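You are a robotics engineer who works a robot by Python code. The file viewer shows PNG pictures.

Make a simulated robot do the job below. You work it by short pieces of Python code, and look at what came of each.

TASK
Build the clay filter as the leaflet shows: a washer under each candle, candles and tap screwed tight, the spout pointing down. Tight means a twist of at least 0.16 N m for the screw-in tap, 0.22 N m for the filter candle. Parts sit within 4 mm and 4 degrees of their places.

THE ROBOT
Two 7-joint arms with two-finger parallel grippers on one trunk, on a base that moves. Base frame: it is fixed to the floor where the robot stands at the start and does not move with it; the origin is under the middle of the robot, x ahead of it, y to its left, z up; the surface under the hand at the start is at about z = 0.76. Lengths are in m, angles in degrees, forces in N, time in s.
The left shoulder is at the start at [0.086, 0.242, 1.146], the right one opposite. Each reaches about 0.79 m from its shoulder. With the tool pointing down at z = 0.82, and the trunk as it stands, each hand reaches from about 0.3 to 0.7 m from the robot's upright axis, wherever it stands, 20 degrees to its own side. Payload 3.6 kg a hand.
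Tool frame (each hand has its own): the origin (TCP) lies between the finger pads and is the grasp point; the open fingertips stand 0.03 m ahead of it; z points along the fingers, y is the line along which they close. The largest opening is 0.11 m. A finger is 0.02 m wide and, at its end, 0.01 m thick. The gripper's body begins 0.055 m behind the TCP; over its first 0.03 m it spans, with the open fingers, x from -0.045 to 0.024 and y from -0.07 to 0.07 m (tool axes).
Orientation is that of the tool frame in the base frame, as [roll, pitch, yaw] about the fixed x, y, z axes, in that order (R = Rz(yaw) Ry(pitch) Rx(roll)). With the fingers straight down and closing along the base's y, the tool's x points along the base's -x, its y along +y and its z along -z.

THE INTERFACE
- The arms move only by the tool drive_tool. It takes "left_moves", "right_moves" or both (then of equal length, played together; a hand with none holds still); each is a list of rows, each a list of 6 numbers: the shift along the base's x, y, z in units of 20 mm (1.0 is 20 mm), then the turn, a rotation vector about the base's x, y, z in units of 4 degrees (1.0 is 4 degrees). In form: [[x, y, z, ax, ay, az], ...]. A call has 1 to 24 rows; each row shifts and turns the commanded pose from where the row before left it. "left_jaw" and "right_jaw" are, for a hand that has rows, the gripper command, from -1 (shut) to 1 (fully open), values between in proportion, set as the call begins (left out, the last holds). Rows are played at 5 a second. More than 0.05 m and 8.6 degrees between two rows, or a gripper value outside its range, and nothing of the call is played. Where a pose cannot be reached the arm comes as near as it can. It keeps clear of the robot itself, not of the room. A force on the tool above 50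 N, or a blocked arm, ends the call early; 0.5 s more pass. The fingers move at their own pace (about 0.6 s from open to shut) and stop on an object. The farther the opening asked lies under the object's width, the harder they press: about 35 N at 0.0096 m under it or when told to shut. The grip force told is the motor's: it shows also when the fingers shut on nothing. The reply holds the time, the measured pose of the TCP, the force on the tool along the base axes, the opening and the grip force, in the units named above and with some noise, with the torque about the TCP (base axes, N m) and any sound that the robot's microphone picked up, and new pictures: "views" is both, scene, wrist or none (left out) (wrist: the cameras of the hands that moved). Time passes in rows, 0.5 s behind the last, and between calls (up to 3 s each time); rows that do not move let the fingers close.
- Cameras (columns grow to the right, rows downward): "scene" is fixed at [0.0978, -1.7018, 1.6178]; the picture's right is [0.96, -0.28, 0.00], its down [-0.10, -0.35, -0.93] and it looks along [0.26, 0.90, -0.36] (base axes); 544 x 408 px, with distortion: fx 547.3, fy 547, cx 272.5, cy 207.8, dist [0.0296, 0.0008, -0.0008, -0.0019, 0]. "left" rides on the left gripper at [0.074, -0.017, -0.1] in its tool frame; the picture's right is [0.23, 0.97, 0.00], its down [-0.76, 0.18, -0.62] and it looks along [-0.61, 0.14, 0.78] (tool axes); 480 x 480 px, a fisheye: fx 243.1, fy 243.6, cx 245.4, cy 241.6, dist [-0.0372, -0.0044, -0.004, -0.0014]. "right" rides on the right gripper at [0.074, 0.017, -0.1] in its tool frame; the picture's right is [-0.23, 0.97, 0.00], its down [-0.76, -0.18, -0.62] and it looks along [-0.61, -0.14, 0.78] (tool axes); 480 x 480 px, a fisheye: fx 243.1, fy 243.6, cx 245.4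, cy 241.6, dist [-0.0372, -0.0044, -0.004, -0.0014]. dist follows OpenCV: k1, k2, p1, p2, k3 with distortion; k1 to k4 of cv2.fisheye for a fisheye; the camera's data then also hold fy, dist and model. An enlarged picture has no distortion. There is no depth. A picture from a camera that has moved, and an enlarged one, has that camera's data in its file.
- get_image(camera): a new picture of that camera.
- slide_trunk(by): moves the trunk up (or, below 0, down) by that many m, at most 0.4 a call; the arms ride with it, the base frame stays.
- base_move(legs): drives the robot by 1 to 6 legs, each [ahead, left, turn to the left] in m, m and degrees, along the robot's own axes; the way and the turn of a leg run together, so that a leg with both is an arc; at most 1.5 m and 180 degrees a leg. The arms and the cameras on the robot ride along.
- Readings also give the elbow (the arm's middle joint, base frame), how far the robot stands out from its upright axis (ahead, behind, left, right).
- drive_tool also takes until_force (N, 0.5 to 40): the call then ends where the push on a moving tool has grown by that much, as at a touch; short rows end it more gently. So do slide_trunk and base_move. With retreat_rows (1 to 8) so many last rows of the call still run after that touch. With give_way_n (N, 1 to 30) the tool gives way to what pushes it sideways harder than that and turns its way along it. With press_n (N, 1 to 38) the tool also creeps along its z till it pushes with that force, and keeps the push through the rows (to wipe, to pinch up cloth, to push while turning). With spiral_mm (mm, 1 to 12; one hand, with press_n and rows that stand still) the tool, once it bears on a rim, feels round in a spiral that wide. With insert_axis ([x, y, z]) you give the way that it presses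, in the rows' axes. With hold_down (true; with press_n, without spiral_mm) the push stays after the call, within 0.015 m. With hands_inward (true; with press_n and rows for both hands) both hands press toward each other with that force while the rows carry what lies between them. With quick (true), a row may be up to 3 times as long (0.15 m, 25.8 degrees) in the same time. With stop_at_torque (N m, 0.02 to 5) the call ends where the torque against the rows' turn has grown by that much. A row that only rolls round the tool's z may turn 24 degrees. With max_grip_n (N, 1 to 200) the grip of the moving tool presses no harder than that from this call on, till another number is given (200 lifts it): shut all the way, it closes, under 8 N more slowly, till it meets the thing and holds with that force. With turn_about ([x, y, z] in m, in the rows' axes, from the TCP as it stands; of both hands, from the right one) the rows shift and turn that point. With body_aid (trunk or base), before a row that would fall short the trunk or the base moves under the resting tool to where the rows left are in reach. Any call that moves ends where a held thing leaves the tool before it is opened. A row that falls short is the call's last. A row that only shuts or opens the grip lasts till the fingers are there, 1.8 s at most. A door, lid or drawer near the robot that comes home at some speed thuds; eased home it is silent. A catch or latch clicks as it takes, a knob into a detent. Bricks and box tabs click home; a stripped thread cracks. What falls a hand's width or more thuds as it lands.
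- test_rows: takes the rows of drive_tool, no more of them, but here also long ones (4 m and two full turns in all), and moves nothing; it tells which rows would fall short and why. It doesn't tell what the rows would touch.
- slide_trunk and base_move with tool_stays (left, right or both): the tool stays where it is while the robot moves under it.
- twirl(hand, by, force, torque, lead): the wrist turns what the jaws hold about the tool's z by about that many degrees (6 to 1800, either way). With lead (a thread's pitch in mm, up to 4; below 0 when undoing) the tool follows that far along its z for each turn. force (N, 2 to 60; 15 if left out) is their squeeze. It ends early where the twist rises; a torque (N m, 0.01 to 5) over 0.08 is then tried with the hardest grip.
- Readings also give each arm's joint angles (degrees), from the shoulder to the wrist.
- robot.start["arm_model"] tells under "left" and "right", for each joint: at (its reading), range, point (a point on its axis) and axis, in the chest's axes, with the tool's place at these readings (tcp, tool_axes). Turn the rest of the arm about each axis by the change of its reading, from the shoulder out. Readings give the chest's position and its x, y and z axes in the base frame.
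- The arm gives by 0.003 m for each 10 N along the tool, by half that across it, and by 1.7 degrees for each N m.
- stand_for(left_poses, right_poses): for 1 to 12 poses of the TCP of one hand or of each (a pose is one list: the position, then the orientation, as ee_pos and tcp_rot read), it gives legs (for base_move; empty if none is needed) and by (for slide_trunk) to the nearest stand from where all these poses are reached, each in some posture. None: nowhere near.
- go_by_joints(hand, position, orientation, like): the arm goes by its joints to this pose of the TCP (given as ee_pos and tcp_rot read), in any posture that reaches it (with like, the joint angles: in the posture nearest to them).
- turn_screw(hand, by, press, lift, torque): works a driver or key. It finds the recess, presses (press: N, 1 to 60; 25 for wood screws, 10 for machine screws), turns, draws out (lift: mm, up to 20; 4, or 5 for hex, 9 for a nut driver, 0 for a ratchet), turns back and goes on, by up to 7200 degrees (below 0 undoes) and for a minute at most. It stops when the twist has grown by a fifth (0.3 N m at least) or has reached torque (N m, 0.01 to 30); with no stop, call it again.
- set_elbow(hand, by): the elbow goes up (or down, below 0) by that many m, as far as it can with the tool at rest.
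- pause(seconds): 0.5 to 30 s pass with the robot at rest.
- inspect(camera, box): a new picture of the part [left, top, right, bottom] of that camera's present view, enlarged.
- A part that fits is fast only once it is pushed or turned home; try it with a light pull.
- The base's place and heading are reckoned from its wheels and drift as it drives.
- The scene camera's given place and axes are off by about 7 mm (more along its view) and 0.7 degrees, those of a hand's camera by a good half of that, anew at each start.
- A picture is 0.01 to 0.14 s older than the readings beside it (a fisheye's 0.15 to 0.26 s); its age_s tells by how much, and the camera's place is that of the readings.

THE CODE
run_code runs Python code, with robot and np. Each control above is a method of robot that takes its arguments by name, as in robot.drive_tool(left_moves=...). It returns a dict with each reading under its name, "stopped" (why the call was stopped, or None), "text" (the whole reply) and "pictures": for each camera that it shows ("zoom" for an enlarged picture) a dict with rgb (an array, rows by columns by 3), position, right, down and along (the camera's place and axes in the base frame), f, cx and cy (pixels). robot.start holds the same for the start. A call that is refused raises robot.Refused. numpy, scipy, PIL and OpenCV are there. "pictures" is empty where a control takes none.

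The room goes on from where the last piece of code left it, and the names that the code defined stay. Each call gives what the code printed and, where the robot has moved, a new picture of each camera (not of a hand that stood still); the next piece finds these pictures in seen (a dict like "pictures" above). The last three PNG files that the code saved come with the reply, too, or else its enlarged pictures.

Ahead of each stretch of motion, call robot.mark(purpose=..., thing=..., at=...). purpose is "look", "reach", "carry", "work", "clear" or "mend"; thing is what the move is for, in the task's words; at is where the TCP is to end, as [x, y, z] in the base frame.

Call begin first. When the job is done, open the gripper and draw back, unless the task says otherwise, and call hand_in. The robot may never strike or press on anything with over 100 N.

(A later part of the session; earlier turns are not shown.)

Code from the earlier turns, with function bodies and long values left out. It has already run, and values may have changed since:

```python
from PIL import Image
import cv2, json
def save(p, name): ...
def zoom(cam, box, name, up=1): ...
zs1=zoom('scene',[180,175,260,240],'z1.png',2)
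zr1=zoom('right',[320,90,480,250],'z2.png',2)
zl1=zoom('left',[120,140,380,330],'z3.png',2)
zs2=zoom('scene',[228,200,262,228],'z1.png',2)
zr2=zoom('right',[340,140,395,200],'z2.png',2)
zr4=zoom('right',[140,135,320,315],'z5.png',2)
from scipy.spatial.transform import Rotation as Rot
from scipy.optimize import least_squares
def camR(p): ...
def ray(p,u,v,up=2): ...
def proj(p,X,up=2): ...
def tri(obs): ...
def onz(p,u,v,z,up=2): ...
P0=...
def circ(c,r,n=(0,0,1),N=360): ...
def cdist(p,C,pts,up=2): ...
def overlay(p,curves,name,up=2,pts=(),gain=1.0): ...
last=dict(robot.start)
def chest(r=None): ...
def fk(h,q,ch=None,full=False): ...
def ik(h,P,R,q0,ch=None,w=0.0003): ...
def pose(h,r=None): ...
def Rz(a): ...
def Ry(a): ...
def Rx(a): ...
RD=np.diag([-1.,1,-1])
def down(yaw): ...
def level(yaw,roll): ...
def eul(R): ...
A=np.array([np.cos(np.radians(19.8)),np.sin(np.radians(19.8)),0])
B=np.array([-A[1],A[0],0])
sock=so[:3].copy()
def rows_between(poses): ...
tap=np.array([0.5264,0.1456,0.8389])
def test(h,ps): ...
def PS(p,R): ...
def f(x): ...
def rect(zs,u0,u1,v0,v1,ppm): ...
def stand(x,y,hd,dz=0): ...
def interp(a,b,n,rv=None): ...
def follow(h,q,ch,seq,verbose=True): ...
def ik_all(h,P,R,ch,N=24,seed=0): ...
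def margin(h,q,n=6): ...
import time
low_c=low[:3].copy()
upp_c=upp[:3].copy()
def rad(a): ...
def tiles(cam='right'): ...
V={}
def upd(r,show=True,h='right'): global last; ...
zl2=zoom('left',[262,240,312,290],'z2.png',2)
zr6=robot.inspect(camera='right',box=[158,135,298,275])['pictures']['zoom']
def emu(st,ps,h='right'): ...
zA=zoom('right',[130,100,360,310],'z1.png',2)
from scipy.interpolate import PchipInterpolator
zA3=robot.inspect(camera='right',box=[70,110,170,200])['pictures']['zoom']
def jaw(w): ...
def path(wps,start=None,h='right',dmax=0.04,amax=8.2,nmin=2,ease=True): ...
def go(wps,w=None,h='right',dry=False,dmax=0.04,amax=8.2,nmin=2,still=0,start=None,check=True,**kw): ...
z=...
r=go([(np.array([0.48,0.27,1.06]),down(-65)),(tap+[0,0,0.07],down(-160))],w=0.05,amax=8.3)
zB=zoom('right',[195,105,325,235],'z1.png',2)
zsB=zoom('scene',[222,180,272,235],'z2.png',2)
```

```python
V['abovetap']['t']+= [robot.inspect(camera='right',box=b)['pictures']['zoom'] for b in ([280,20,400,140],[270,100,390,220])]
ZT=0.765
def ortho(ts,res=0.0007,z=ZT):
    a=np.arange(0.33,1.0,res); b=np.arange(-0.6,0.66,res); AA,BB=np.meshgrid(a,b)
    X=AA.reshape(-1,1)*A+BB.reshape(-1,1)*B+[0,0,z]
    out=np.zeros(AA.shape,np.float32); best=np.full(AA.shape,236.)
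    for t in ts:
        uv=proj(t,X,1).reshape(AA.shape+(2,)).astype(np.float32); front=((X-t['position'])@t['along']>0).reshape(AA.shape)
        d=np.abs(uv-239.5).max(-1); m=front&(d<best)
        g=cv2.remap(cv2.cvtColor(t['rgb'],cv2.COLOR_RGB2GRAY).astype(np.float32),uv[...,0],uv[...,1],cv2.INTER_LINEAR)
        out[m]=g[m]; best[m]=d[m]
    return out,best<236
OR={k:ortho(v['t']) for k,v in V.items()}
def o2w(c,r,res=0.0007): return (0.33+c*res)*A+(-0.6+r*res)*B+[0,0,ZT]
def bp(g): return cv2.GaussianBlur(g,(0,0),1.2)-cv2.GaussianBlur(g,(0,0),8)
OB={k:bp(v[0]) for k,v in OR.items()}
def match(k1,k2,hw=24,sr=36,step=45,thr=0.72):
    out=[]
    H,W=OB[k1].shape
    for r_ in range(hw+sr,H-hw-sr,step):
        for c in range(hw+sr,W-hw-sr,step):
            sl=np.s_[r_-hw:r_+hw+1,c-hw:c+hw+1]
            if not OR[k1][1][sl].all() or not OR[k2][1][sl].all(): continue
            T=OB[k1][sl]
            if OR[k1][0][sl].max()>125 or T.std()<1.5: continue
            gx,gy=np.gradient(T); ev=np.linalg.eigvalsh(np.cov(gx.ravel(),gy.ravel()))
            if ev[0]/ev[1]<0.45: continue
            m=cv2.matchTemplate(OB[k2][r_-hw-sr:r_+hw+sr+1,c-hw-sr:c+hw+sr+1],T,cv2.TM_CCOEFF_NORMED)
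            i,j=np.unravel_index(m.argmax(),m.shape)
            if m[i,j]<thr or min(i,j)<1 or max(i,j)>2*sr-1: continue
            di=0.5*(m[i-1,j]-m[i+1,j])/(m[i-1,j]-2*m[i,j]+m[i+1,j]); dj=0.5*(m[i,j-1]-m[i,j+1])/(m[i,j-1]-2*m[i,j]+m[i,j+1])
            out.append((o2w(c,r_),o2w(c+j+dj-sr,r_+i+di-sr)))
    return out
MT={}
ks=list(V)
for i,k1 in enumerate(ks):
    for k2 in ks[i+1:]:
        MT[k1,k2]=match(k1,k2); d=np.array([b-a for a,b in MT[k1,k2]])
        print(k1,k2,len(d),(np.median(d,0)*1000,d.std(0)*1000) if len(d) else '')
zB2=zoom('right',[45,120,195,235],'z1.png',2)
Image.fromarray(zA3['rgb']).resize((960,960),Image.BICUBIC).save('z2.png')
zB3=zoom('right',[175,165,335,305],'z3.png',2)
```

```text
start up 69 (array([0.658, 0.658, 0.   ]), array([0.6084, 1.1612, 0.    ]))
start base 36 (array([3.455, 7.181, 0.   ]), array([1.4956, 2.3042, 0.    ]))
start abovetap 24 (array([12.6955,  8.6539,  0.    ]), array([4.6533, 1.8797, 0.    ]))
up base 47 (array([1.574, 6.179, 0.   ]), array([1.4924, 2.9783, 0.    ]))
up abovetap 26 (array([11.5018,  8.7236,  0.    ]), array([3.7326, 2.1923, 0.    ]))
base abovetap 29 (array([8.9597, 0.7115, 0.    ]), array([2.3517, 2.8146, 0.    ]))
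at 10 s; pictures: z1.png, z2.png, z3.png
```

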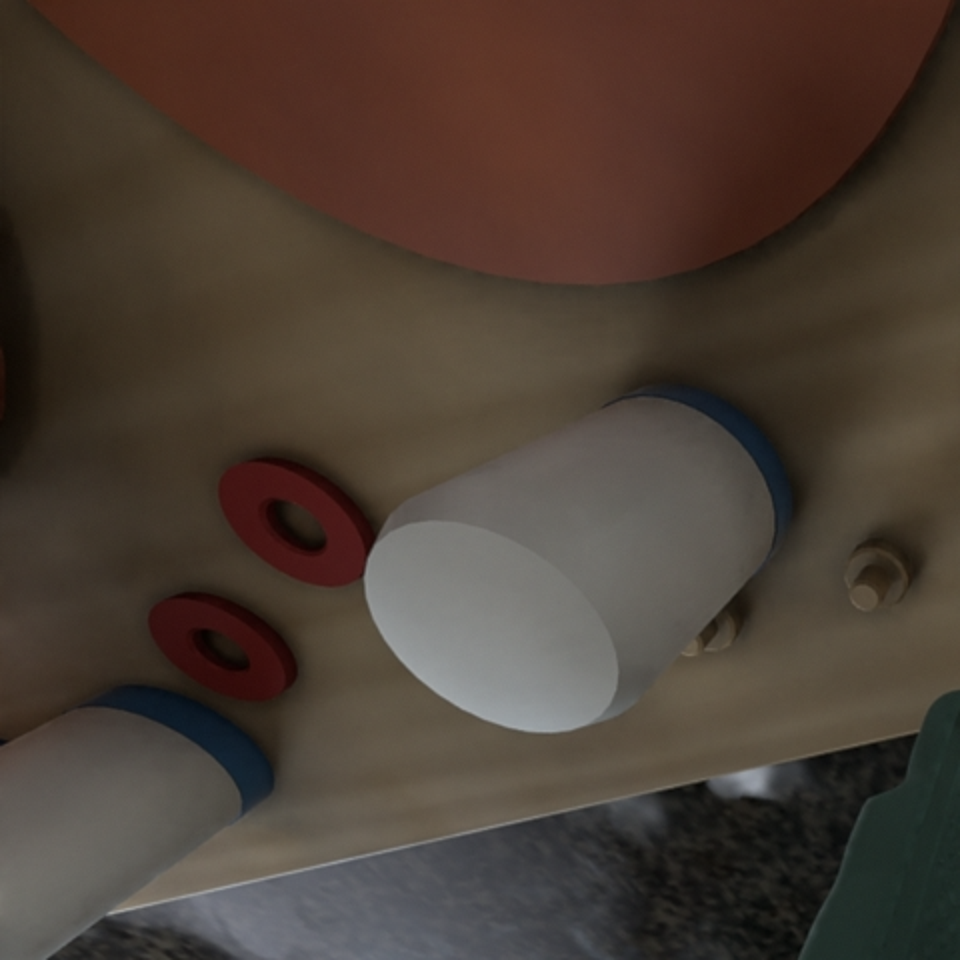

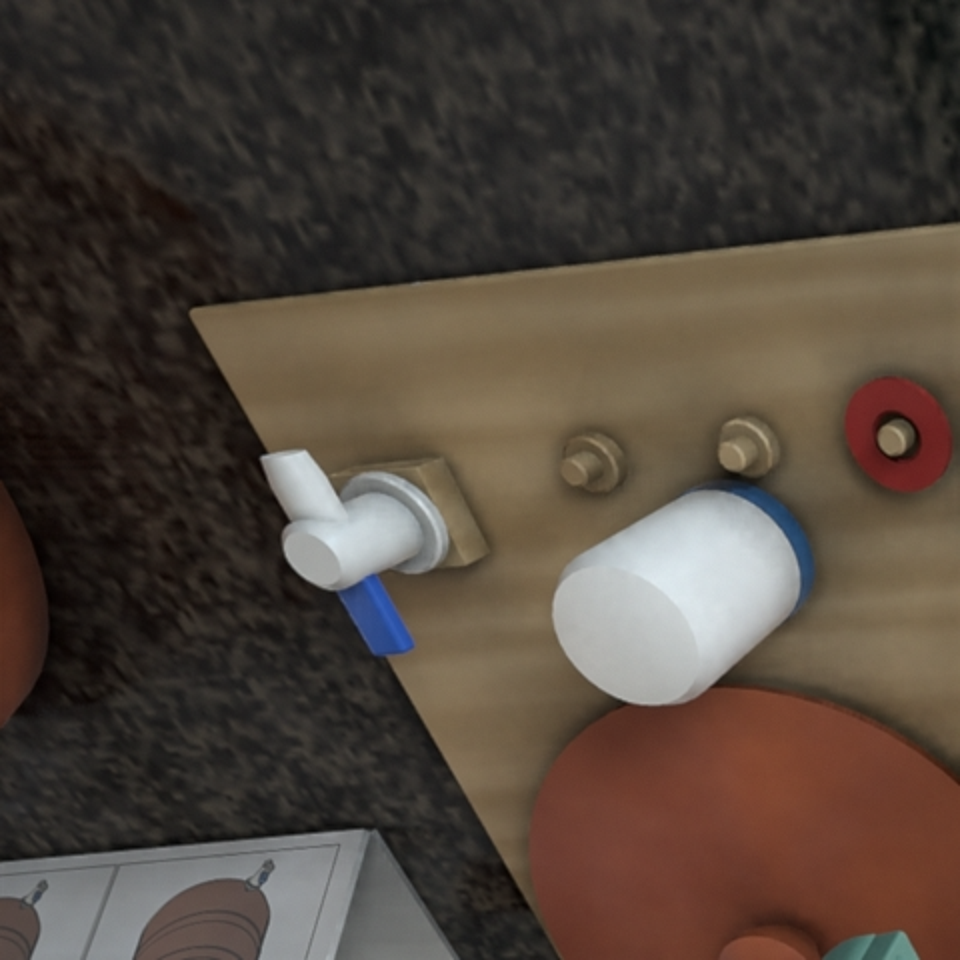

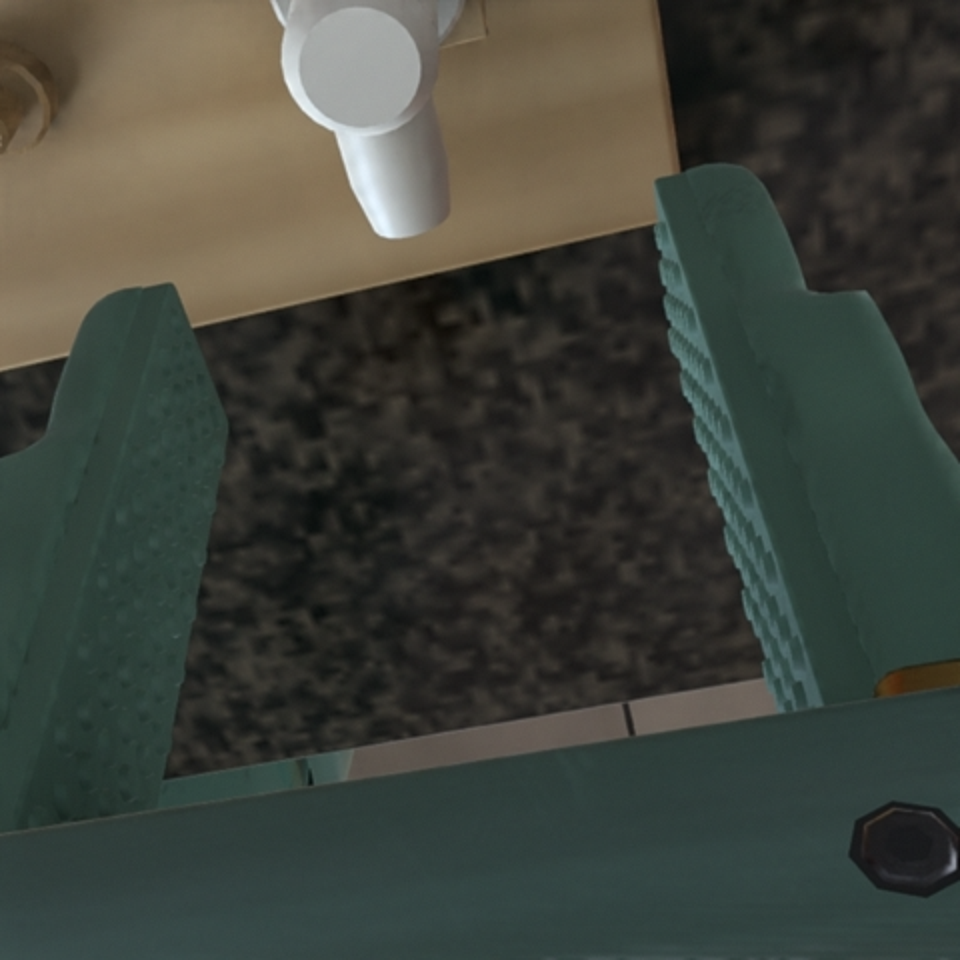

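```python
tcs=[];Rcs=[]
for k,v in V.items():
    p,R=pose('right',v['r']); t=v['t'][0]
    tcs.append(R.T@(t['position']-p)); Rcs.append(R.T@camR(t))
    pf,Rf=fk('right',v['r']['right_joint angles'],chest(v['r']))
    print(k,tcs[-1],eul(Rcs[-1]),'fk-read',(pf-p)*1000, Rf.T@(t['position']-pf))
for i in range(3):
    r=robot.get_image(camera='right'); print(r['pictures']['right']['position'],[k for k in r], r.get('right_ee_pos'))
```

```text
start [ 0.0735  0.0178 -0.099 ] [-38.5803   0.0161 103.0583] fk-read [-1.1613 -0.7663 -0.0118] [ 0.0723  0.0184 -0.099 ]
up [ 0.0746  0.0187 -0.1004] [-38.5594  -0.0136 103.1399] fk-read [-0.7522  0.5625  0.8456] [ 0.0737  0.0182 -0.0997]
base [ 0.0737  0.016  -0.0993] [-38.6087  -0.0246 103.0582] fk-read [-0.8109 -1.4395  0.3032] [ 0.0722  0.0169 -0.0991]
abovetap [ 0.0735  0.0177 -0.1004] [-38.5218  -0.1324 103.1398] fk-read [-1.0741 -2.1207  0.0777] [ 0.0752  0.016  -0.1003]
[0.601  0.1553 1.0086] ['stopped', 'text', 'taken', 'pictures'] None
[0.601  0.1553 1.0086] ['stopped', 'text', 'taken', 'pictures'] None
[0.601  0.1553 1.0086] ['stopped', 'text', 'taken', 'pictures'] None
at 10 s; pictures: none, as the robot has not moved
```

```python
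tC=np.array([0.074,0.0172,-0.1]); RC=Rot.from_euler('xyz',[-38.55,0,103.08],degrees=True).as_matrix()
def vkey(p): return tuple(np.round(np.r_[p['position'],p['right']],4))
VI={}
def reg(p,typ='right',ep=1): VI.setdefault(vkey(p),dict(typ=typ,ep=ep,pos=np.array(p['position'],float),R=camR(p)))
reg(zs1,'scene',0); reg(zr1,'right',0); reg(zl1,'left',0); reg(zl2,'left',0); reg(zr6,'right',0); reg(zA); reg(zB)
def toolpose(p):
    R=camR(p)@RC.T; return np.array(p['position'])-R@tC,R
OBS={}
def ob(name,p,u,v,sig=1.5,up=2):
    o,d=ray(p,u,v,up); c=camR(p).T@d
    OBS.setdefault(name,[]).append((vkey(p),c,sig/up/p['f']*c[2]**1.5+0.00015))
for k,o in P0.items():
    if k.startswith('bc'): continue
    for p,u,v in o: ob(k,p,u,v,4 if k[0]=='c' or (k=='tap' and p is zs2) else 2)
for k,p,u,v,sg in [('pegW',zA3,893,438,2),('peg2',zA3,734,457,2),('peg3',zA3,574,473,2),('tap',zA3,311,557,2),('c1',zA3,626,634,4),('wA',zA,371,263,1.5),('wB',zA,286,318,1.5),('c2',zA,446,235,3),('c3',zA,610,221,3),
  ('tap',zB,304,495,1.5),('peg3',zB2,864,598,1.5),('wB',zB2,294,525,2),('wA',zB2,219,650,2),('c1',zB2,497,624,5),('blk1',zB,172,294,2),('blk1',zA3,469,565,3),('blk2',zB,443,460,2),('blk2',zr2,165,432,3),
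  ('st0',zA,479,594,1.5),('st0',zl2,478,507,2)]: ob(k,p,u,v,sg)
def addmatches(k1,k2):
    for i,(a,b) in enumerate(MT[k1,k2]):
        for k,X in ((k1,a),(k2,b)):
            t=V[k]['t'][0]; d=X-t['position']; L=np.linalg.norm(d)
            OBS.setdefault('T_%s_%s_%d'%(k1,k2,i),[]).append((vkey(t),camR(t).T@d/L,0.00025/L))
for k in MT: addmatches(*k)
FO=[]  # finger corners in the right camera: (sx,sy,width,dir)
for sx,sy,w,p,u,v in [(1,-1,0.0503,zB,95,735),(-1,-1,0.0503,zB,158,890),(1,1,0.0503,zB,632,621),(1,-1,0.1098,zA,190,542),(-1,-1,0.1098,zA,232,622),(1,1,0.1098,zA,799,410),(-1,1,0.1098,zA,796,508),(1,-1,0.1098,zr4,152,424),(-1,-1,0.1098,zr4,215,538)]:
    FO.append((sx,sy,w,camR(p).T@ray(p,u,v)[1]))
SF=[(-1,-1,0.0503,zB,camR(zsB).T@ray(zsB,430,413)[1]),(1,-1,0.0503,zB,camR(zsB).T@ray(zsB,494,398)[1])]
def rv(x): return Rot.from_rotvec(x).as_matrix()
def unpack(x):
    return dict(right=x[0:6],left=x[6:12],scene=x[12:18],odo=x[18:21],zt=x[21],fin=x[22:25],pv=x[25:].reshape(-1,6))
def campose(v,c,pv=np.zeros(6)):
    m=c[v['typ']]; pos=v['pos']+v['R']@m[:3]+pv[:3]; R=rv(pv[3:])@v['R']@rv(m[3:])
    if v['ep']==0:
        G=rv([0,0,c['odo'][2]]); pos=G@pos+[c['odo'][0],c['odo'][1],0]; R=G@R
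    return pos,R
def ba_res(x,sp=0.0003,sa=0.0007,out=None):
    c=unpack(x); CP={k:campose(v,c,c['pv'][i]) for i,(k,v) in enumerate(VI.items())}; res=[]
    for nm,os_ in OBS.items():
        if len(os_)<2: continue
        o=np.array([CP[k][0] for k,_,_ in os_]); d=np.array([CP[k][1]@dd for k,dd,_ in os_]); sg=np.array([s for _,_,s in os_])
        L=np.linalg.norm(o-PX[nm],axis=1) if nm in PX else np.ones(len(o))
        M=(np.eye(3)-d[:,:,None]*d[:,None,:])/(sg*L)[:,None,None]; MM=M@M
        Am=MM.sum(0); b=np.einsum('nij,nj->i',MM,o)
        if nm[:2]=='T_': Am[2,2]+=1e9; b[2]+=1e9*(ZT+c['zt'])
        X=np.linalg.solve(Am,b); e=np.einsum('nij,nj->ni',M,X-o); res.append(e.ravel())
        if out is not None: out[nm]=(X,np.linalg.norm(e,axis=1))
    m=c['right']; tc=tC+RC@m[:3]; Rc=RC@rv(m[3:]); fe=[]
    def corner(sx,sy,w): return np.array([sx*(0.01+c['fin'][0]),sy*(w/2+c['fin'][1]),0.03+c['fin'][2]])
    for sx,sy,w,d in FO:
        v=corner(sx,sy,w)-tc; fe.append(np.cross(v,Rc@d)/0.00025)
    for sx,sy,w,p,d in SF:
        tp,tR=toolpose(p); o,R=CP[vkey(zs1)]; fe.append(np.cross(tp+tR@corner(sx,sy,w)-o,R@d)/0.0007)
    if out is not None: out['_f']=np.linalg.norm(fe,axis=1)
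    pri=np.r_[c['right']/([.003]*3+[.006]*3),c['left']/([.003]*3+[.006]*3),c['scene']/([.007,.007,.015]+[.012]*3),c['odo']/[.02,.02,.05],c['fin']/[.001,.001,.001],(c['pv']/([sp]*3+[sa]*3)).ravel()]
    return np.r_[np.concatenate(res),np.ravel(fe),pri]
PX={}; xba=np.zeros(25)
def run_ba(sp=0.0003,sa=0.0007,names=None):
    global xba,CAL,BAO
    x=np.r_[xba,np.zeros(25+6*len(VI)-len(xba))]
    o={}; ba_res(x,out=o); PX.update({k:v[0] for k,v in o.items() if k!='_f'})
    s=least_squares(ba_res,x,x_scale=0.001,loss='soft_l1',f_scale=1.5,args=(sp,sa),max_nfev=12); xba=s.x; CAL=unpack(xba)
    BAO={}; ba_res(xba,sp,sa,BAO); PX.update({k:v[0] for k,v in BAO.items() if k!='_f'})
    print('cost',s.cost,len(s.fun)); print('mount dt(tool)',RC@CAL['right'][:3]*1000,'drot',np.degrees(RC@CAL['right'][3:]),'odo',CAL['odo'][:2],np.degrees(CAL['odo'][2]),'zt',ZT+CAL['zt'],'fin',CAL['fin']*1000)
    print('pv',(CAL['pv']*1000).round(2)); print('finger res',BAO['_f'].round(1))
    for k,v in BAO.items():
        if k[:2]!='T_' and k!='_f' and (names is None or k in names): print(k,v[0],v[1].round(1))
def C(p,typ=None):
    """picture with the corrected camera place"""
    k=vkey(p)
    if k in VI and list(VI).index(k)<len(CAL['pv']): pos,R=campose(VI[k],CAL,CAL['pv'][list(VI).index(k)])
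    else: pos,R=campose(dict(typ=typ or 'right',ep=1,pos=np.array(p['position'],float),R=camR(p)),CAL)
    return {**p,'position':pos,'right':R[:,0],'down':R[:,1],'along':R[:,2]}
t=time.time(); run_ba(); print(time.time()-t); print(toolpose(zB)[0],eul(toolpose(zB)[1]))
```

```text
cost 691.9392620637848 1623
mount dt(tool) [-2.2649 -0.5739  0.1569] drot [-0.0023 -0.2741  0.0766] odo [0.0026 0.0026] 0.6416658549478577 zt 0.7634145138085858 fin [-0.5094 -0.441  -1.8677]
pv [[ 0.08 -0.02  0.   -0.4  -0.29 -0.32]
 [ 0.16  0.25  0.87 -1.38 -0.14  2.15]
 [ 0.16  0.24  0.09  0.47 -0.3   0.24]
 [-0.1   0.08 -0.05  0.1   0.26  0.21]
 [-0.26 -0.71 -0.89 -0.46  0.4   3.55]
 [ 0.45 -0.15  0.01 -0.17 -0.39 -3.58]
 [-0.4   0.75  0.17 -3.46  1.22 -2.92]]
finger res [0.2 1.2 9.5 0.9 1.1 9.  8.3 0.1 1.1 0.3 0.4]
pegW [0.46   0.3194 0.7938] [0.8 0.2 0.2 0.7]
wA [0.4525 0.4162 0.7786] [0.7 0.7 0.7 1.  0.8]
wB [0.4948 0.3744 0.7786] [0.7 0.6 0.7 1.1 0.9]
peg2 [0.4797 0.2682 0.7932] [0.9 1.2 0.7 0.6]
peg3 [0.4992 0.2172 0.7944] [1.  0.2 0.1 0.3 0.6]
c1 [0.5181 0.2645 0.8658] [1.3 1.4 0.4 1.3 1.2]
c2 [0.4097 0.451  0.8681] [0.7 0.5 0.3]
c3 [0.3845 0.5188 0.8683] [0.6 0.6 0.2]
tap [0.5333 0.1554 0.8357] [1.6 1.3 0.8 1.2]
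sock [ 0.4729 -0.1294  0.8111] [1.2 0.6]
blk1 [0.542  0.1754 0.7898] [0.3 0.9]
blk2 [0.5241 0.1355 0.7907] [0.3 0.4]
st0 [0.6262 0.5252 0.8165] [1.5 0.6]
6.906177520751953
[0.5251 0.1463 0.909 ] [-179.8777    0.2426   19.9401]
at 10 s; pictures: none, as the robot has not moved
```

```python
def fing():
    m=CAL['right']; tc=tC+RC@m[:3]; Rc=RC@rv(m[3:])
    for sx,sy,w,d in FO:
        dd=Rc@d; print(sx,sy,w,((tc+dd*(0.03+CAL['fin'][2]-tc[2])/dd[2])*1000).round(2))
fing()
run_ba(0.0006,0.002); fing()
e=np.concatenate([v[1] for k,v in BAO.items() if k[:2]=='T_']); print(np.percentile(e,[50,75,90,99]))
```

```text
1 -1 0.0503 [  9.43 -24.73  28.13]
-1 -1 0.0503 [ -9.21 -24.49  28.13]
1 1 0.0503 [ 9.32 27.08 28.13]
1 -1 0.1098 [  9.39 -54.24  28.13]
-1 -1 0.1098 [ -9.82 -54.47  28.13]
1 1 0.1098 [ 9.64 56.76 28.13]
-1 1 0.1098 [-9.23 56.56 28.13]
1 -1 0.1098 [  9.53 -54.47  28.13]
-1 -1 0.1098 [ -9.7  -54.28  28.13]
cost 569.9050941302137 1623
mount dt(tool) [-1.8466 -1.3867 -0.6504] drot [ 0.0563 -0.2506  0.1941] odo [0.0032 0.0016] 0.972359134963097 zt 0.7658927256919908 fin [-0.4536  0.9715 -1.7511]
pv [[ -0.01   0.02   0.03  -0.11  -0.06  -0.06]
 [  0.15   0.27   1.97  -3.92   1.21  -0.4 ]
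 [  0.16  -0.04   0.07  -0.    -0.66  -0.52]
 [ -0.1    0.08  -0.05   0.23   0.66   0.52]
 [ -0.21  -0.33   0.03  -3.07   1.56   1.1 ]
 [  0.21  -1.    -0.14  -0.39   0.69  -0.82]
 [ -0.18   0.53  -0.28 -13.21   7.26  -0.75]]
finger res [0.1 1.2 0.8 0.1 1.1 0.4 0.8 1.  0.5 0.1 0.2]
pegW [0.4591 0.3174 0.795 ] [0.6 0.6 0.4 0.5]
wA [0.4517 0.4141 0.7787] [0.7 0.6 0.4 1.1 1. ]
wB [0.4941 0.3723 0.779 ] [0.7 0.8 0.3 1.1 0.9]
peg2 [0.4789 0.2664 0.7946] [0.4 1.1 0.4 0.5]
peg3 [0.4984 0.2159 0.7959] [1.4 0.7 0.3 0.5 0.4]
c1 [0.5177 0.263  0.8667] [1.2 1.7 0.4 1.7 1.7]
c2 [0.4088 0.4488 0.8683] [0.3 0.4 0.1]
c3 [0.3836 0.5167 0.8682] [0.1 0.5 0.4]
tap [0.5328 0.1545 0.837 ] [2.  1.6 1.9 1.3]
sock [ 0.473  -0.1302  0.813 ] [0.3 0.1]
blk1 [0.5413 0.1741 0.7916] [0.2 0.5]
blk2 [0.5233 0.1344 0.7925] [0.5 0.7]
st0 [0.6219 0.5231 0.8201] [0.4 0.2]
1 -1 0.0503 [  9.53 -26.11  28.25]
-1 -1 0.0503 [ -9.25 -25.9   28.25]
1 1 0.0503 [ 9.34 26.08 28.25]
1 -1 0.1098 [  9.53 -55.85  28.25]
-1 -1 0.1098 [ -9.81 -56.12  28.25]
1 1 0.1098 [ 9.61 55.96 28.25]
-1 1 0.1098 [-9.38 55.71 28.25]
1 -1 0.1098 [  9.67 -56.08  28.25]
-1 -1 0.1098 [ -9.69 -55.92  28.25]
[ 0.3795  0.5781  1.0032 16.3709]
at 10 s; pictures: none, as the robot has not moved
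```

```python
bad=[k for k,v in BAO.items() if k[:2]=='T_' and v[1].max()>3]; print(bad,[BAO[k][0].round(2) for k in bad])
for k in bad: del OBS[k]
r=upd(robot.pause(seconds=0.5))
zB4=zoom('right',[195,105,325,235],'z1.png',2)
print(zB['position'],zB4['position'],zB['along'],zB4['along'],zB['right'],zB4['right'])
g=lambda p: cv2.cvtColor(p['rgb'],cv2.COLOR_RGB2GRAY).astype(np.float32)[:280]
print(cv2.phaseCorrelate(g(zB),g(zB4)))
run_ba(0.0006,0.002)
```

```text
['T_start_up_57', 'T_start_up_61', 'T_start_up_62', 'T_start_up_67', 'T_start_up_68', 'T_start_abovetap_20', 'T_start_abovetap_22', 'T_start_abovetap_23', 'T_up_abovetap_23', 'T_up_abovetap_25', 'T_base_abovetap_28'] [array([0.53, 0.2 , 0.77]), array([0.49, 0.22, 0.77]), array([0.52, 0.23, 0.77]), array([0.68, 0.43, 0.77]), array([0.49, 0.39, 0.77]), array([0.53, 0.2 , 0.77]), array([0.51, 0.23, 0.77]), array([0.49, 0.39, 0.77]), array([0.52, 0.2 , 0.77]), array([0.49, 0.39, 0.77]), array([0.49, 0.39, 0.77])]
t 10.2 stopped: None | pos [0.5253, 0.1466, 0.9088] rot [-179.9, 0.3, 20.2] F [0.3, -0.2, -0.2] T [0.02, -0.03, 0.01] w 0.0505 g 0.0 
   q [89.0, 71.0, -110.6, 110.7, -124.1, 78.0, 29.6] chest [0.0338, 0.2969, 1.2487]
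   * left_mean force [0.36, -0.02, 0.1]
   * right_mean force [0.07, 0.24, 0.32]
[0.601  0.1553 1.0086] [0.6009 0.1555 1.0087] [-0.6224 -0.074  -0.7792] [-0.6219 -0.0754 -0.7795] [ 0.1194 -0.9928 -0.0011] [ 0.1215 -0.9926 -0.0009]
((0.9140931305064157, -1.221571908116914), 0.8606290730337302)
cost 37.57295254457487 1557
mount dt(tool) [-2.3203 -1.9068  1.6594] drot [-0.0711 -0.2424  0.0928] odo [0.0036 0.0004] 1.01498244329516 zt 0.761814308919807 fin [-0.5151  0.644  -0.2579]
pv [[-0.    0.01  0.01 -0.08 -0.05 -0.04]
 [ 0.17  0.23  0.58 -0.51 -0.07 -0.4 ]
 [ 0.17  0.01  0.04  0.22 -0.59 -0.46]
 [-0.1   0.08 -0.05  0.24  0.68  0.54]
 [-0.24 -0.34 -1.67 -0.66  0.27  0.78]
 [ 0.08  0.24  0.3  -0.27  0.1  -0.76]
 [-0.29 -0.19  0.08 -1.67  0.98  1.97]]
finger res [0.5 1.  0.8 0.5 1.  0.5 0.8 0.5 0.7 0.2 0.1]
pegW [0.4596 0.3193 0.7925] [0.2 0.3 0.4 0.4]
wA [0.4515 0.4159 0.7774] [0.  0.3 0.5 0.4 0.3]
wB [0.494  0.3742 0.7774] [0.2 0.3 0.3 0.6 0.5]
peg2 [0.4795 0.2683 0.7919] [0.6 1.2 0.7 0.7]
peg3 [0.4991 0.2171 0.7933] [0.9 0.4 0.5 0.7 1. ]
c1 [0.5177 0.2644 0.8647] [1.2 1.3 0.3 0.9 1.1]
c2 [0.409  0.4507 0.8665] [0.2 0.4 0.2]
c3 [0.3836 0.5187 0.8665] [0.2 0.6 0.6]
tap [0.5334 0.1555 0.8345] [1.1 1.4 0.6 0.8]
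sock [ 0.4741 -0.129   0.8101] [0.1 0.1]
blk1 [0.5419 0.1756 0.7886] [0.3 1.2]
blk2 [0.5242 0.1356 0.7895] [0.2 0.2]
st0 [0.6217 0.5254 0.8188] [0.4 0.2]
at 10 s; pictures: scene, z1.png
```

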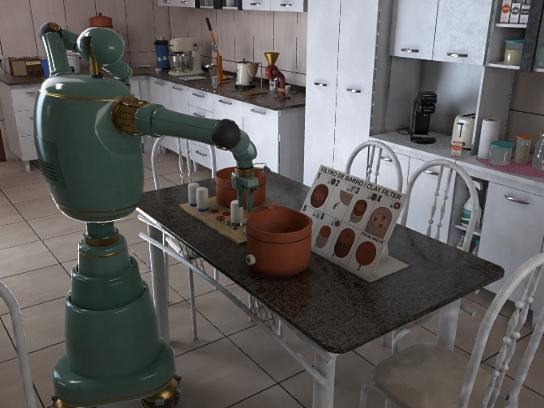

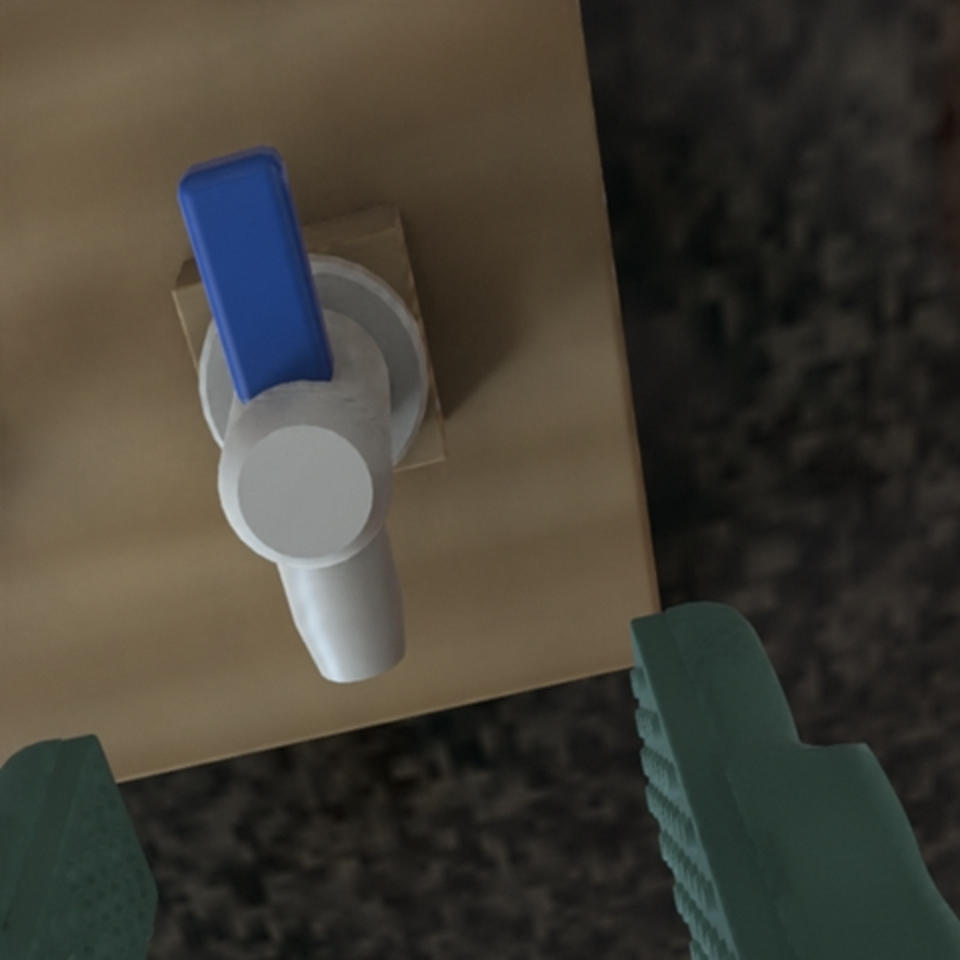

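```python
cz=C(zB)
a=(onz(cz,182,190,0.828)+onz(cz,274,162,0.828))/2; b=onz(cz,362,665,0.822)
hd=np.degrees(np.arctan2(*(a-b)[1::-1])); print(a,b,hd)
fl=[(198,390),(426,390),(330,259),(392,470),(400,305)]
s=least_squares(lambda x:cdist(cz,circ([x[0],x[1],0.7925],x[2]),fl),[0.533,0.155,0.015],x_scale=0.001); print('flange',s.x,s.fun)
tap=PX['tap'].copy(); HD=20.8
A=rad(HD); B=rad(HD+90)
gp=np.array([tap[0],tap[1],0.832])
robot.mark(purpose='reach',thing='screw-in tap',at=gp.tolist())
r=go([(gp+[0,0,0.04],down(HD-180)),(gp,down(HD-180))],dmax=0.02,still=1)
zC=zoom('right',[195,140,345,300],'z1.png',2)
zsC=zoom('scene',[230,200,262,236],'z2.png',2)
print(toolpose(zC)[0],eul(toolpose(zC)[1]))
```

```text
[0.5644 0.1666 0.828 ] [0.5066 0.1453 0.822 ] 20.2289093008276
flange [0.5334 0.1554 0.0161] [-0.9522 -1.4437  1.7541  1.7636 -1.2242]
t 11.6 stopped: None | pos [0.5347, 0.1533, 0.832] rot [-179.9, -0.2, 20.7] F [-0.2, 0.6, -0.3] T [0.01, -0.02, 0.03] w 0.0505 g 0.1 
   q [79.8, 63.1, -112.4, 99.7, -123.2, 65.2, 33.5] chest [0.034, 0.2971, 1.2483]
   * right joints allow a turn about the tool's z of [150.0, -210.0]
[0.5342 0.1548 0.8329] [-179.9125    0.0018   20.7234]
at 12 s; pictures: scene, right, z1.png, z2.png
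```

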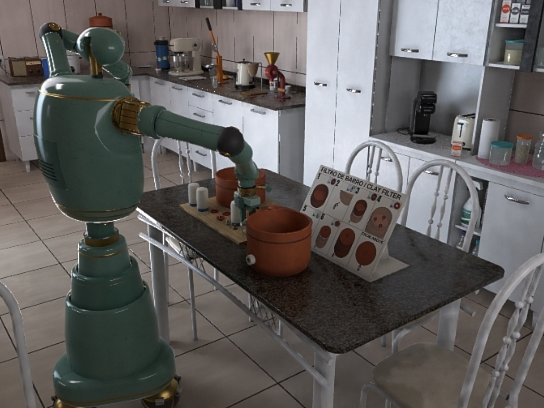

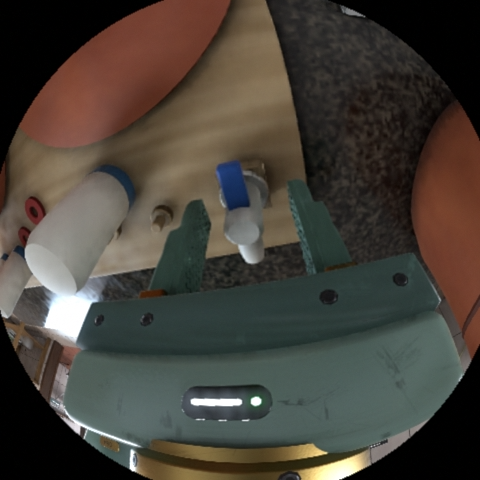

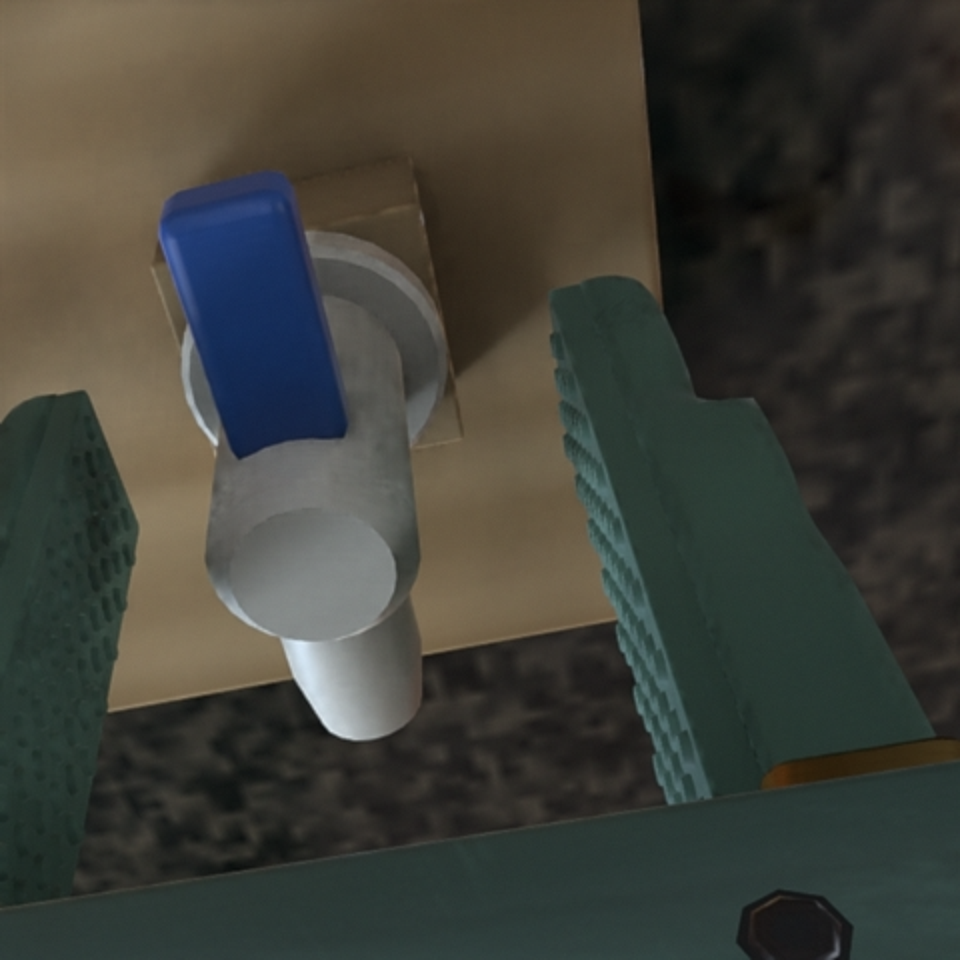

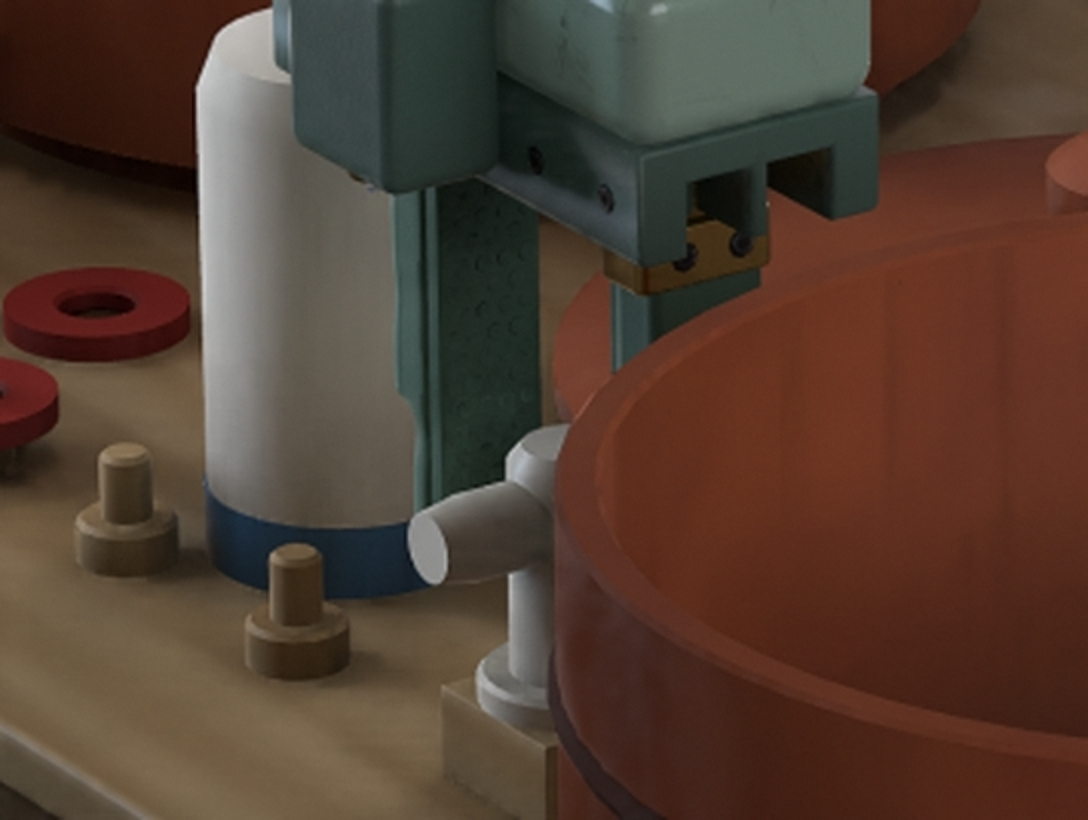

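```python
V['attap']=dict(t=tiles(),r=dict(last))
def addview(k,others,thr=0.012):
    reg(V[k]['t'][0]); OR[k]=ortho(V[k]['t']); OB[k]=bp(OR[k][0])
    for o in others:
        m=match(o,k)
        m=[(a,b) for a,b in m if not(0.46<a@rad(20)<0.9 and -0.11<a@rad(110)<0.42) and np.linalg.norm(a[:2]-[0.585,-0.09])>0.11]
        MT[o,k]=m; addmatches(o,k); print(o,k,len(m))
A_,B_=A.copy(),B.copy()
import types
_A0,_B0=rad(19.8),rad(109.8)
def with_old(f):
    def g(*a,**k):
        global A,B
        s=(A,B); A,B=_A0,_B0
        try: return f(*a,**k)
        finally: A,B=s
    return g
addview=with_old(addview)
addview('attap',['abovetap','start'])
ob('tap',zC,312,576,2); ob('blk1',zC,152,266,2); ob('blk2',zC,462,438,2)
run_ba(0.0004,0.0015,['tap','sock','blk1'])
def intool(p):
    """the picture with its camera placed in the tool frame"""
    m=CAL['right']; R=RC@rv(m[3:]); return {**p,'position':tC+RC@m[:3],'right':R[:,0],'down':R[:,1],'along':R[:,2]}
tp,tR=toolpose(zC); zt_=tp[2]-PX['tap'][2]
print('tap end in tool',onz(intool(zC),312,576,zt_), tR.T@(PX['tap']-tp))
def now(h='right'): return toolpose(robot.get_image(camera=h)['pictures'][h])
```

```text
abovetap attap 10
start attap 7
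cost 50.48643138029656 1674
mount dt(tool) [-2.3469 -1.8553  1.7105] drot [-0.0449 -0.2531  0.0745] odo [0.004  0.0006] 1.049762793290446 zt 0.7613491378513204 fin [-0.5214  0.6022 -0.322 ]
pv [[-0.    0.    0.   -0.05 -0.04 -0.02]
 [ 0.16  0.21  0.32 -0.39 -0.06 -0.48]
 [ 0.09 -0.01  0.02  0.09 -0.42 -0.31]
 [-0.06  0.04 -0.03  0.17  0.48  0.38]
 [-0.19 -0.26 -1.84 -0.66  0.42  0.69]
 [ 0.02  0.41  0.13  0.37  0.29 -0.1 ]
 [ 0.04  0.21 -0.12 -1.19  0.25  2.54]
 [-0.19 -0.79  0.45 -0.35  0.74 -0.29]]
finger res [0.6 1.  0.9 0.6 1.1 0.6 0.8 0.4 0.8 0.4 0.3]
tap [0.5338 0.156  0.8339] [1.2 1.4 0.5 1.1 0.6]
sock [ 0.4746 -0.1286  0.8099] [0.1 0. ]
blk1 [0.5422 0.1762 0.7882] [0.5 1.1 0.1]
tap end in tool [ 0.001  -0.0018 -0.001 ] [-0.0001 -0.0012 -0.001 ]
at 12 s; pictures: 104_zoom.png, 105_zoom.png, 106_zoom.png
```

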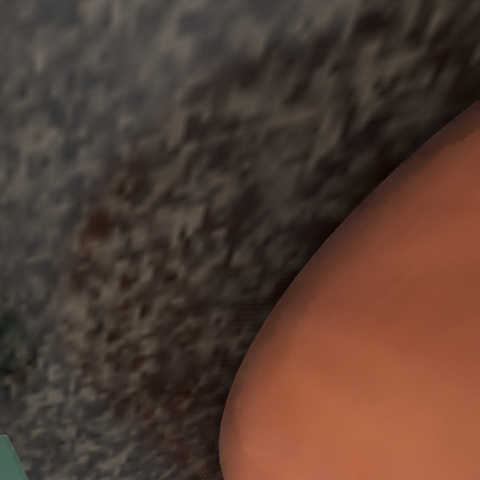

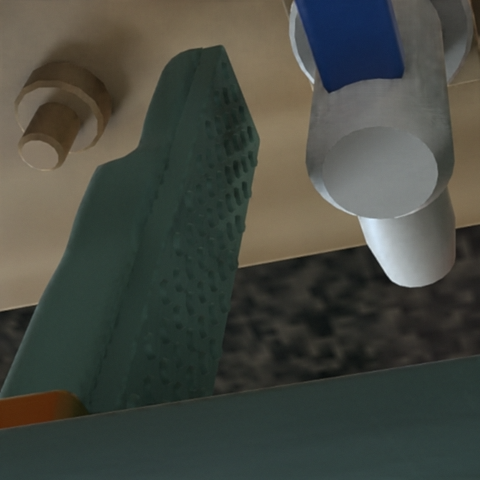

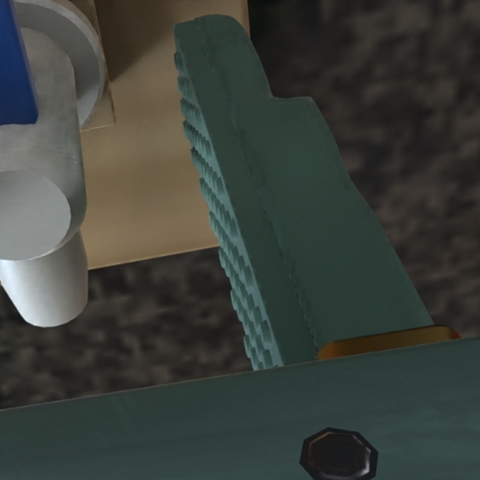

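```python
def drive(rows,h='right',w=None,**kw):
    if w is not None: kw[h+'_jaw']=jaw(w)
    return upd(robot.drive_tool(**{h+'_moves':[[float(v) for v in r] for r in rows]},**kw),h=h)
def row(d=(0,0,0),a=(0,0,0)): return list(np.r_[np.array(d,float)/0.02,np.array(a,float)/4])
d=tR@np.array([0.0008,-0.0017,0.0005])
r=drive([row(d),row(),row(),row(),row()],w=0)
zD=zoom('right',[195,140,345,300],'z1.png',2)
zsD=zoom('scene',[230,200,262,236],'z2.png',2)
print(toolpose(zD)[0],eul(toolpose(zD)[1]))
```

```text
t 12.6 stopped: None | pos [0.5337, 0.1569, 0.8314] rot [-179.9, -0.1, 20.7] F [-0.2, -0.6, 1.8] T [-0.01, 0.03, -0.03] w 0.0199 g 35.0 
   q [79.7, 62.7, -112.3, 99.5, -123.3, 65.3, 33.8] chest [0.0339, 0.2969, 1.2483]
   * left_mean force [-0.03, -0.25, 0.18]
   * right_mean force [0.15, -0.11, 0.8]
   * right joints allow a turn about the tool's z of [150.0, -210.0]
[0.5334 0.157  0.8318] [-179.8878   -0.0492   20.5657]
at 13 s; pictures: scene, right, z1.png, z2.png
```

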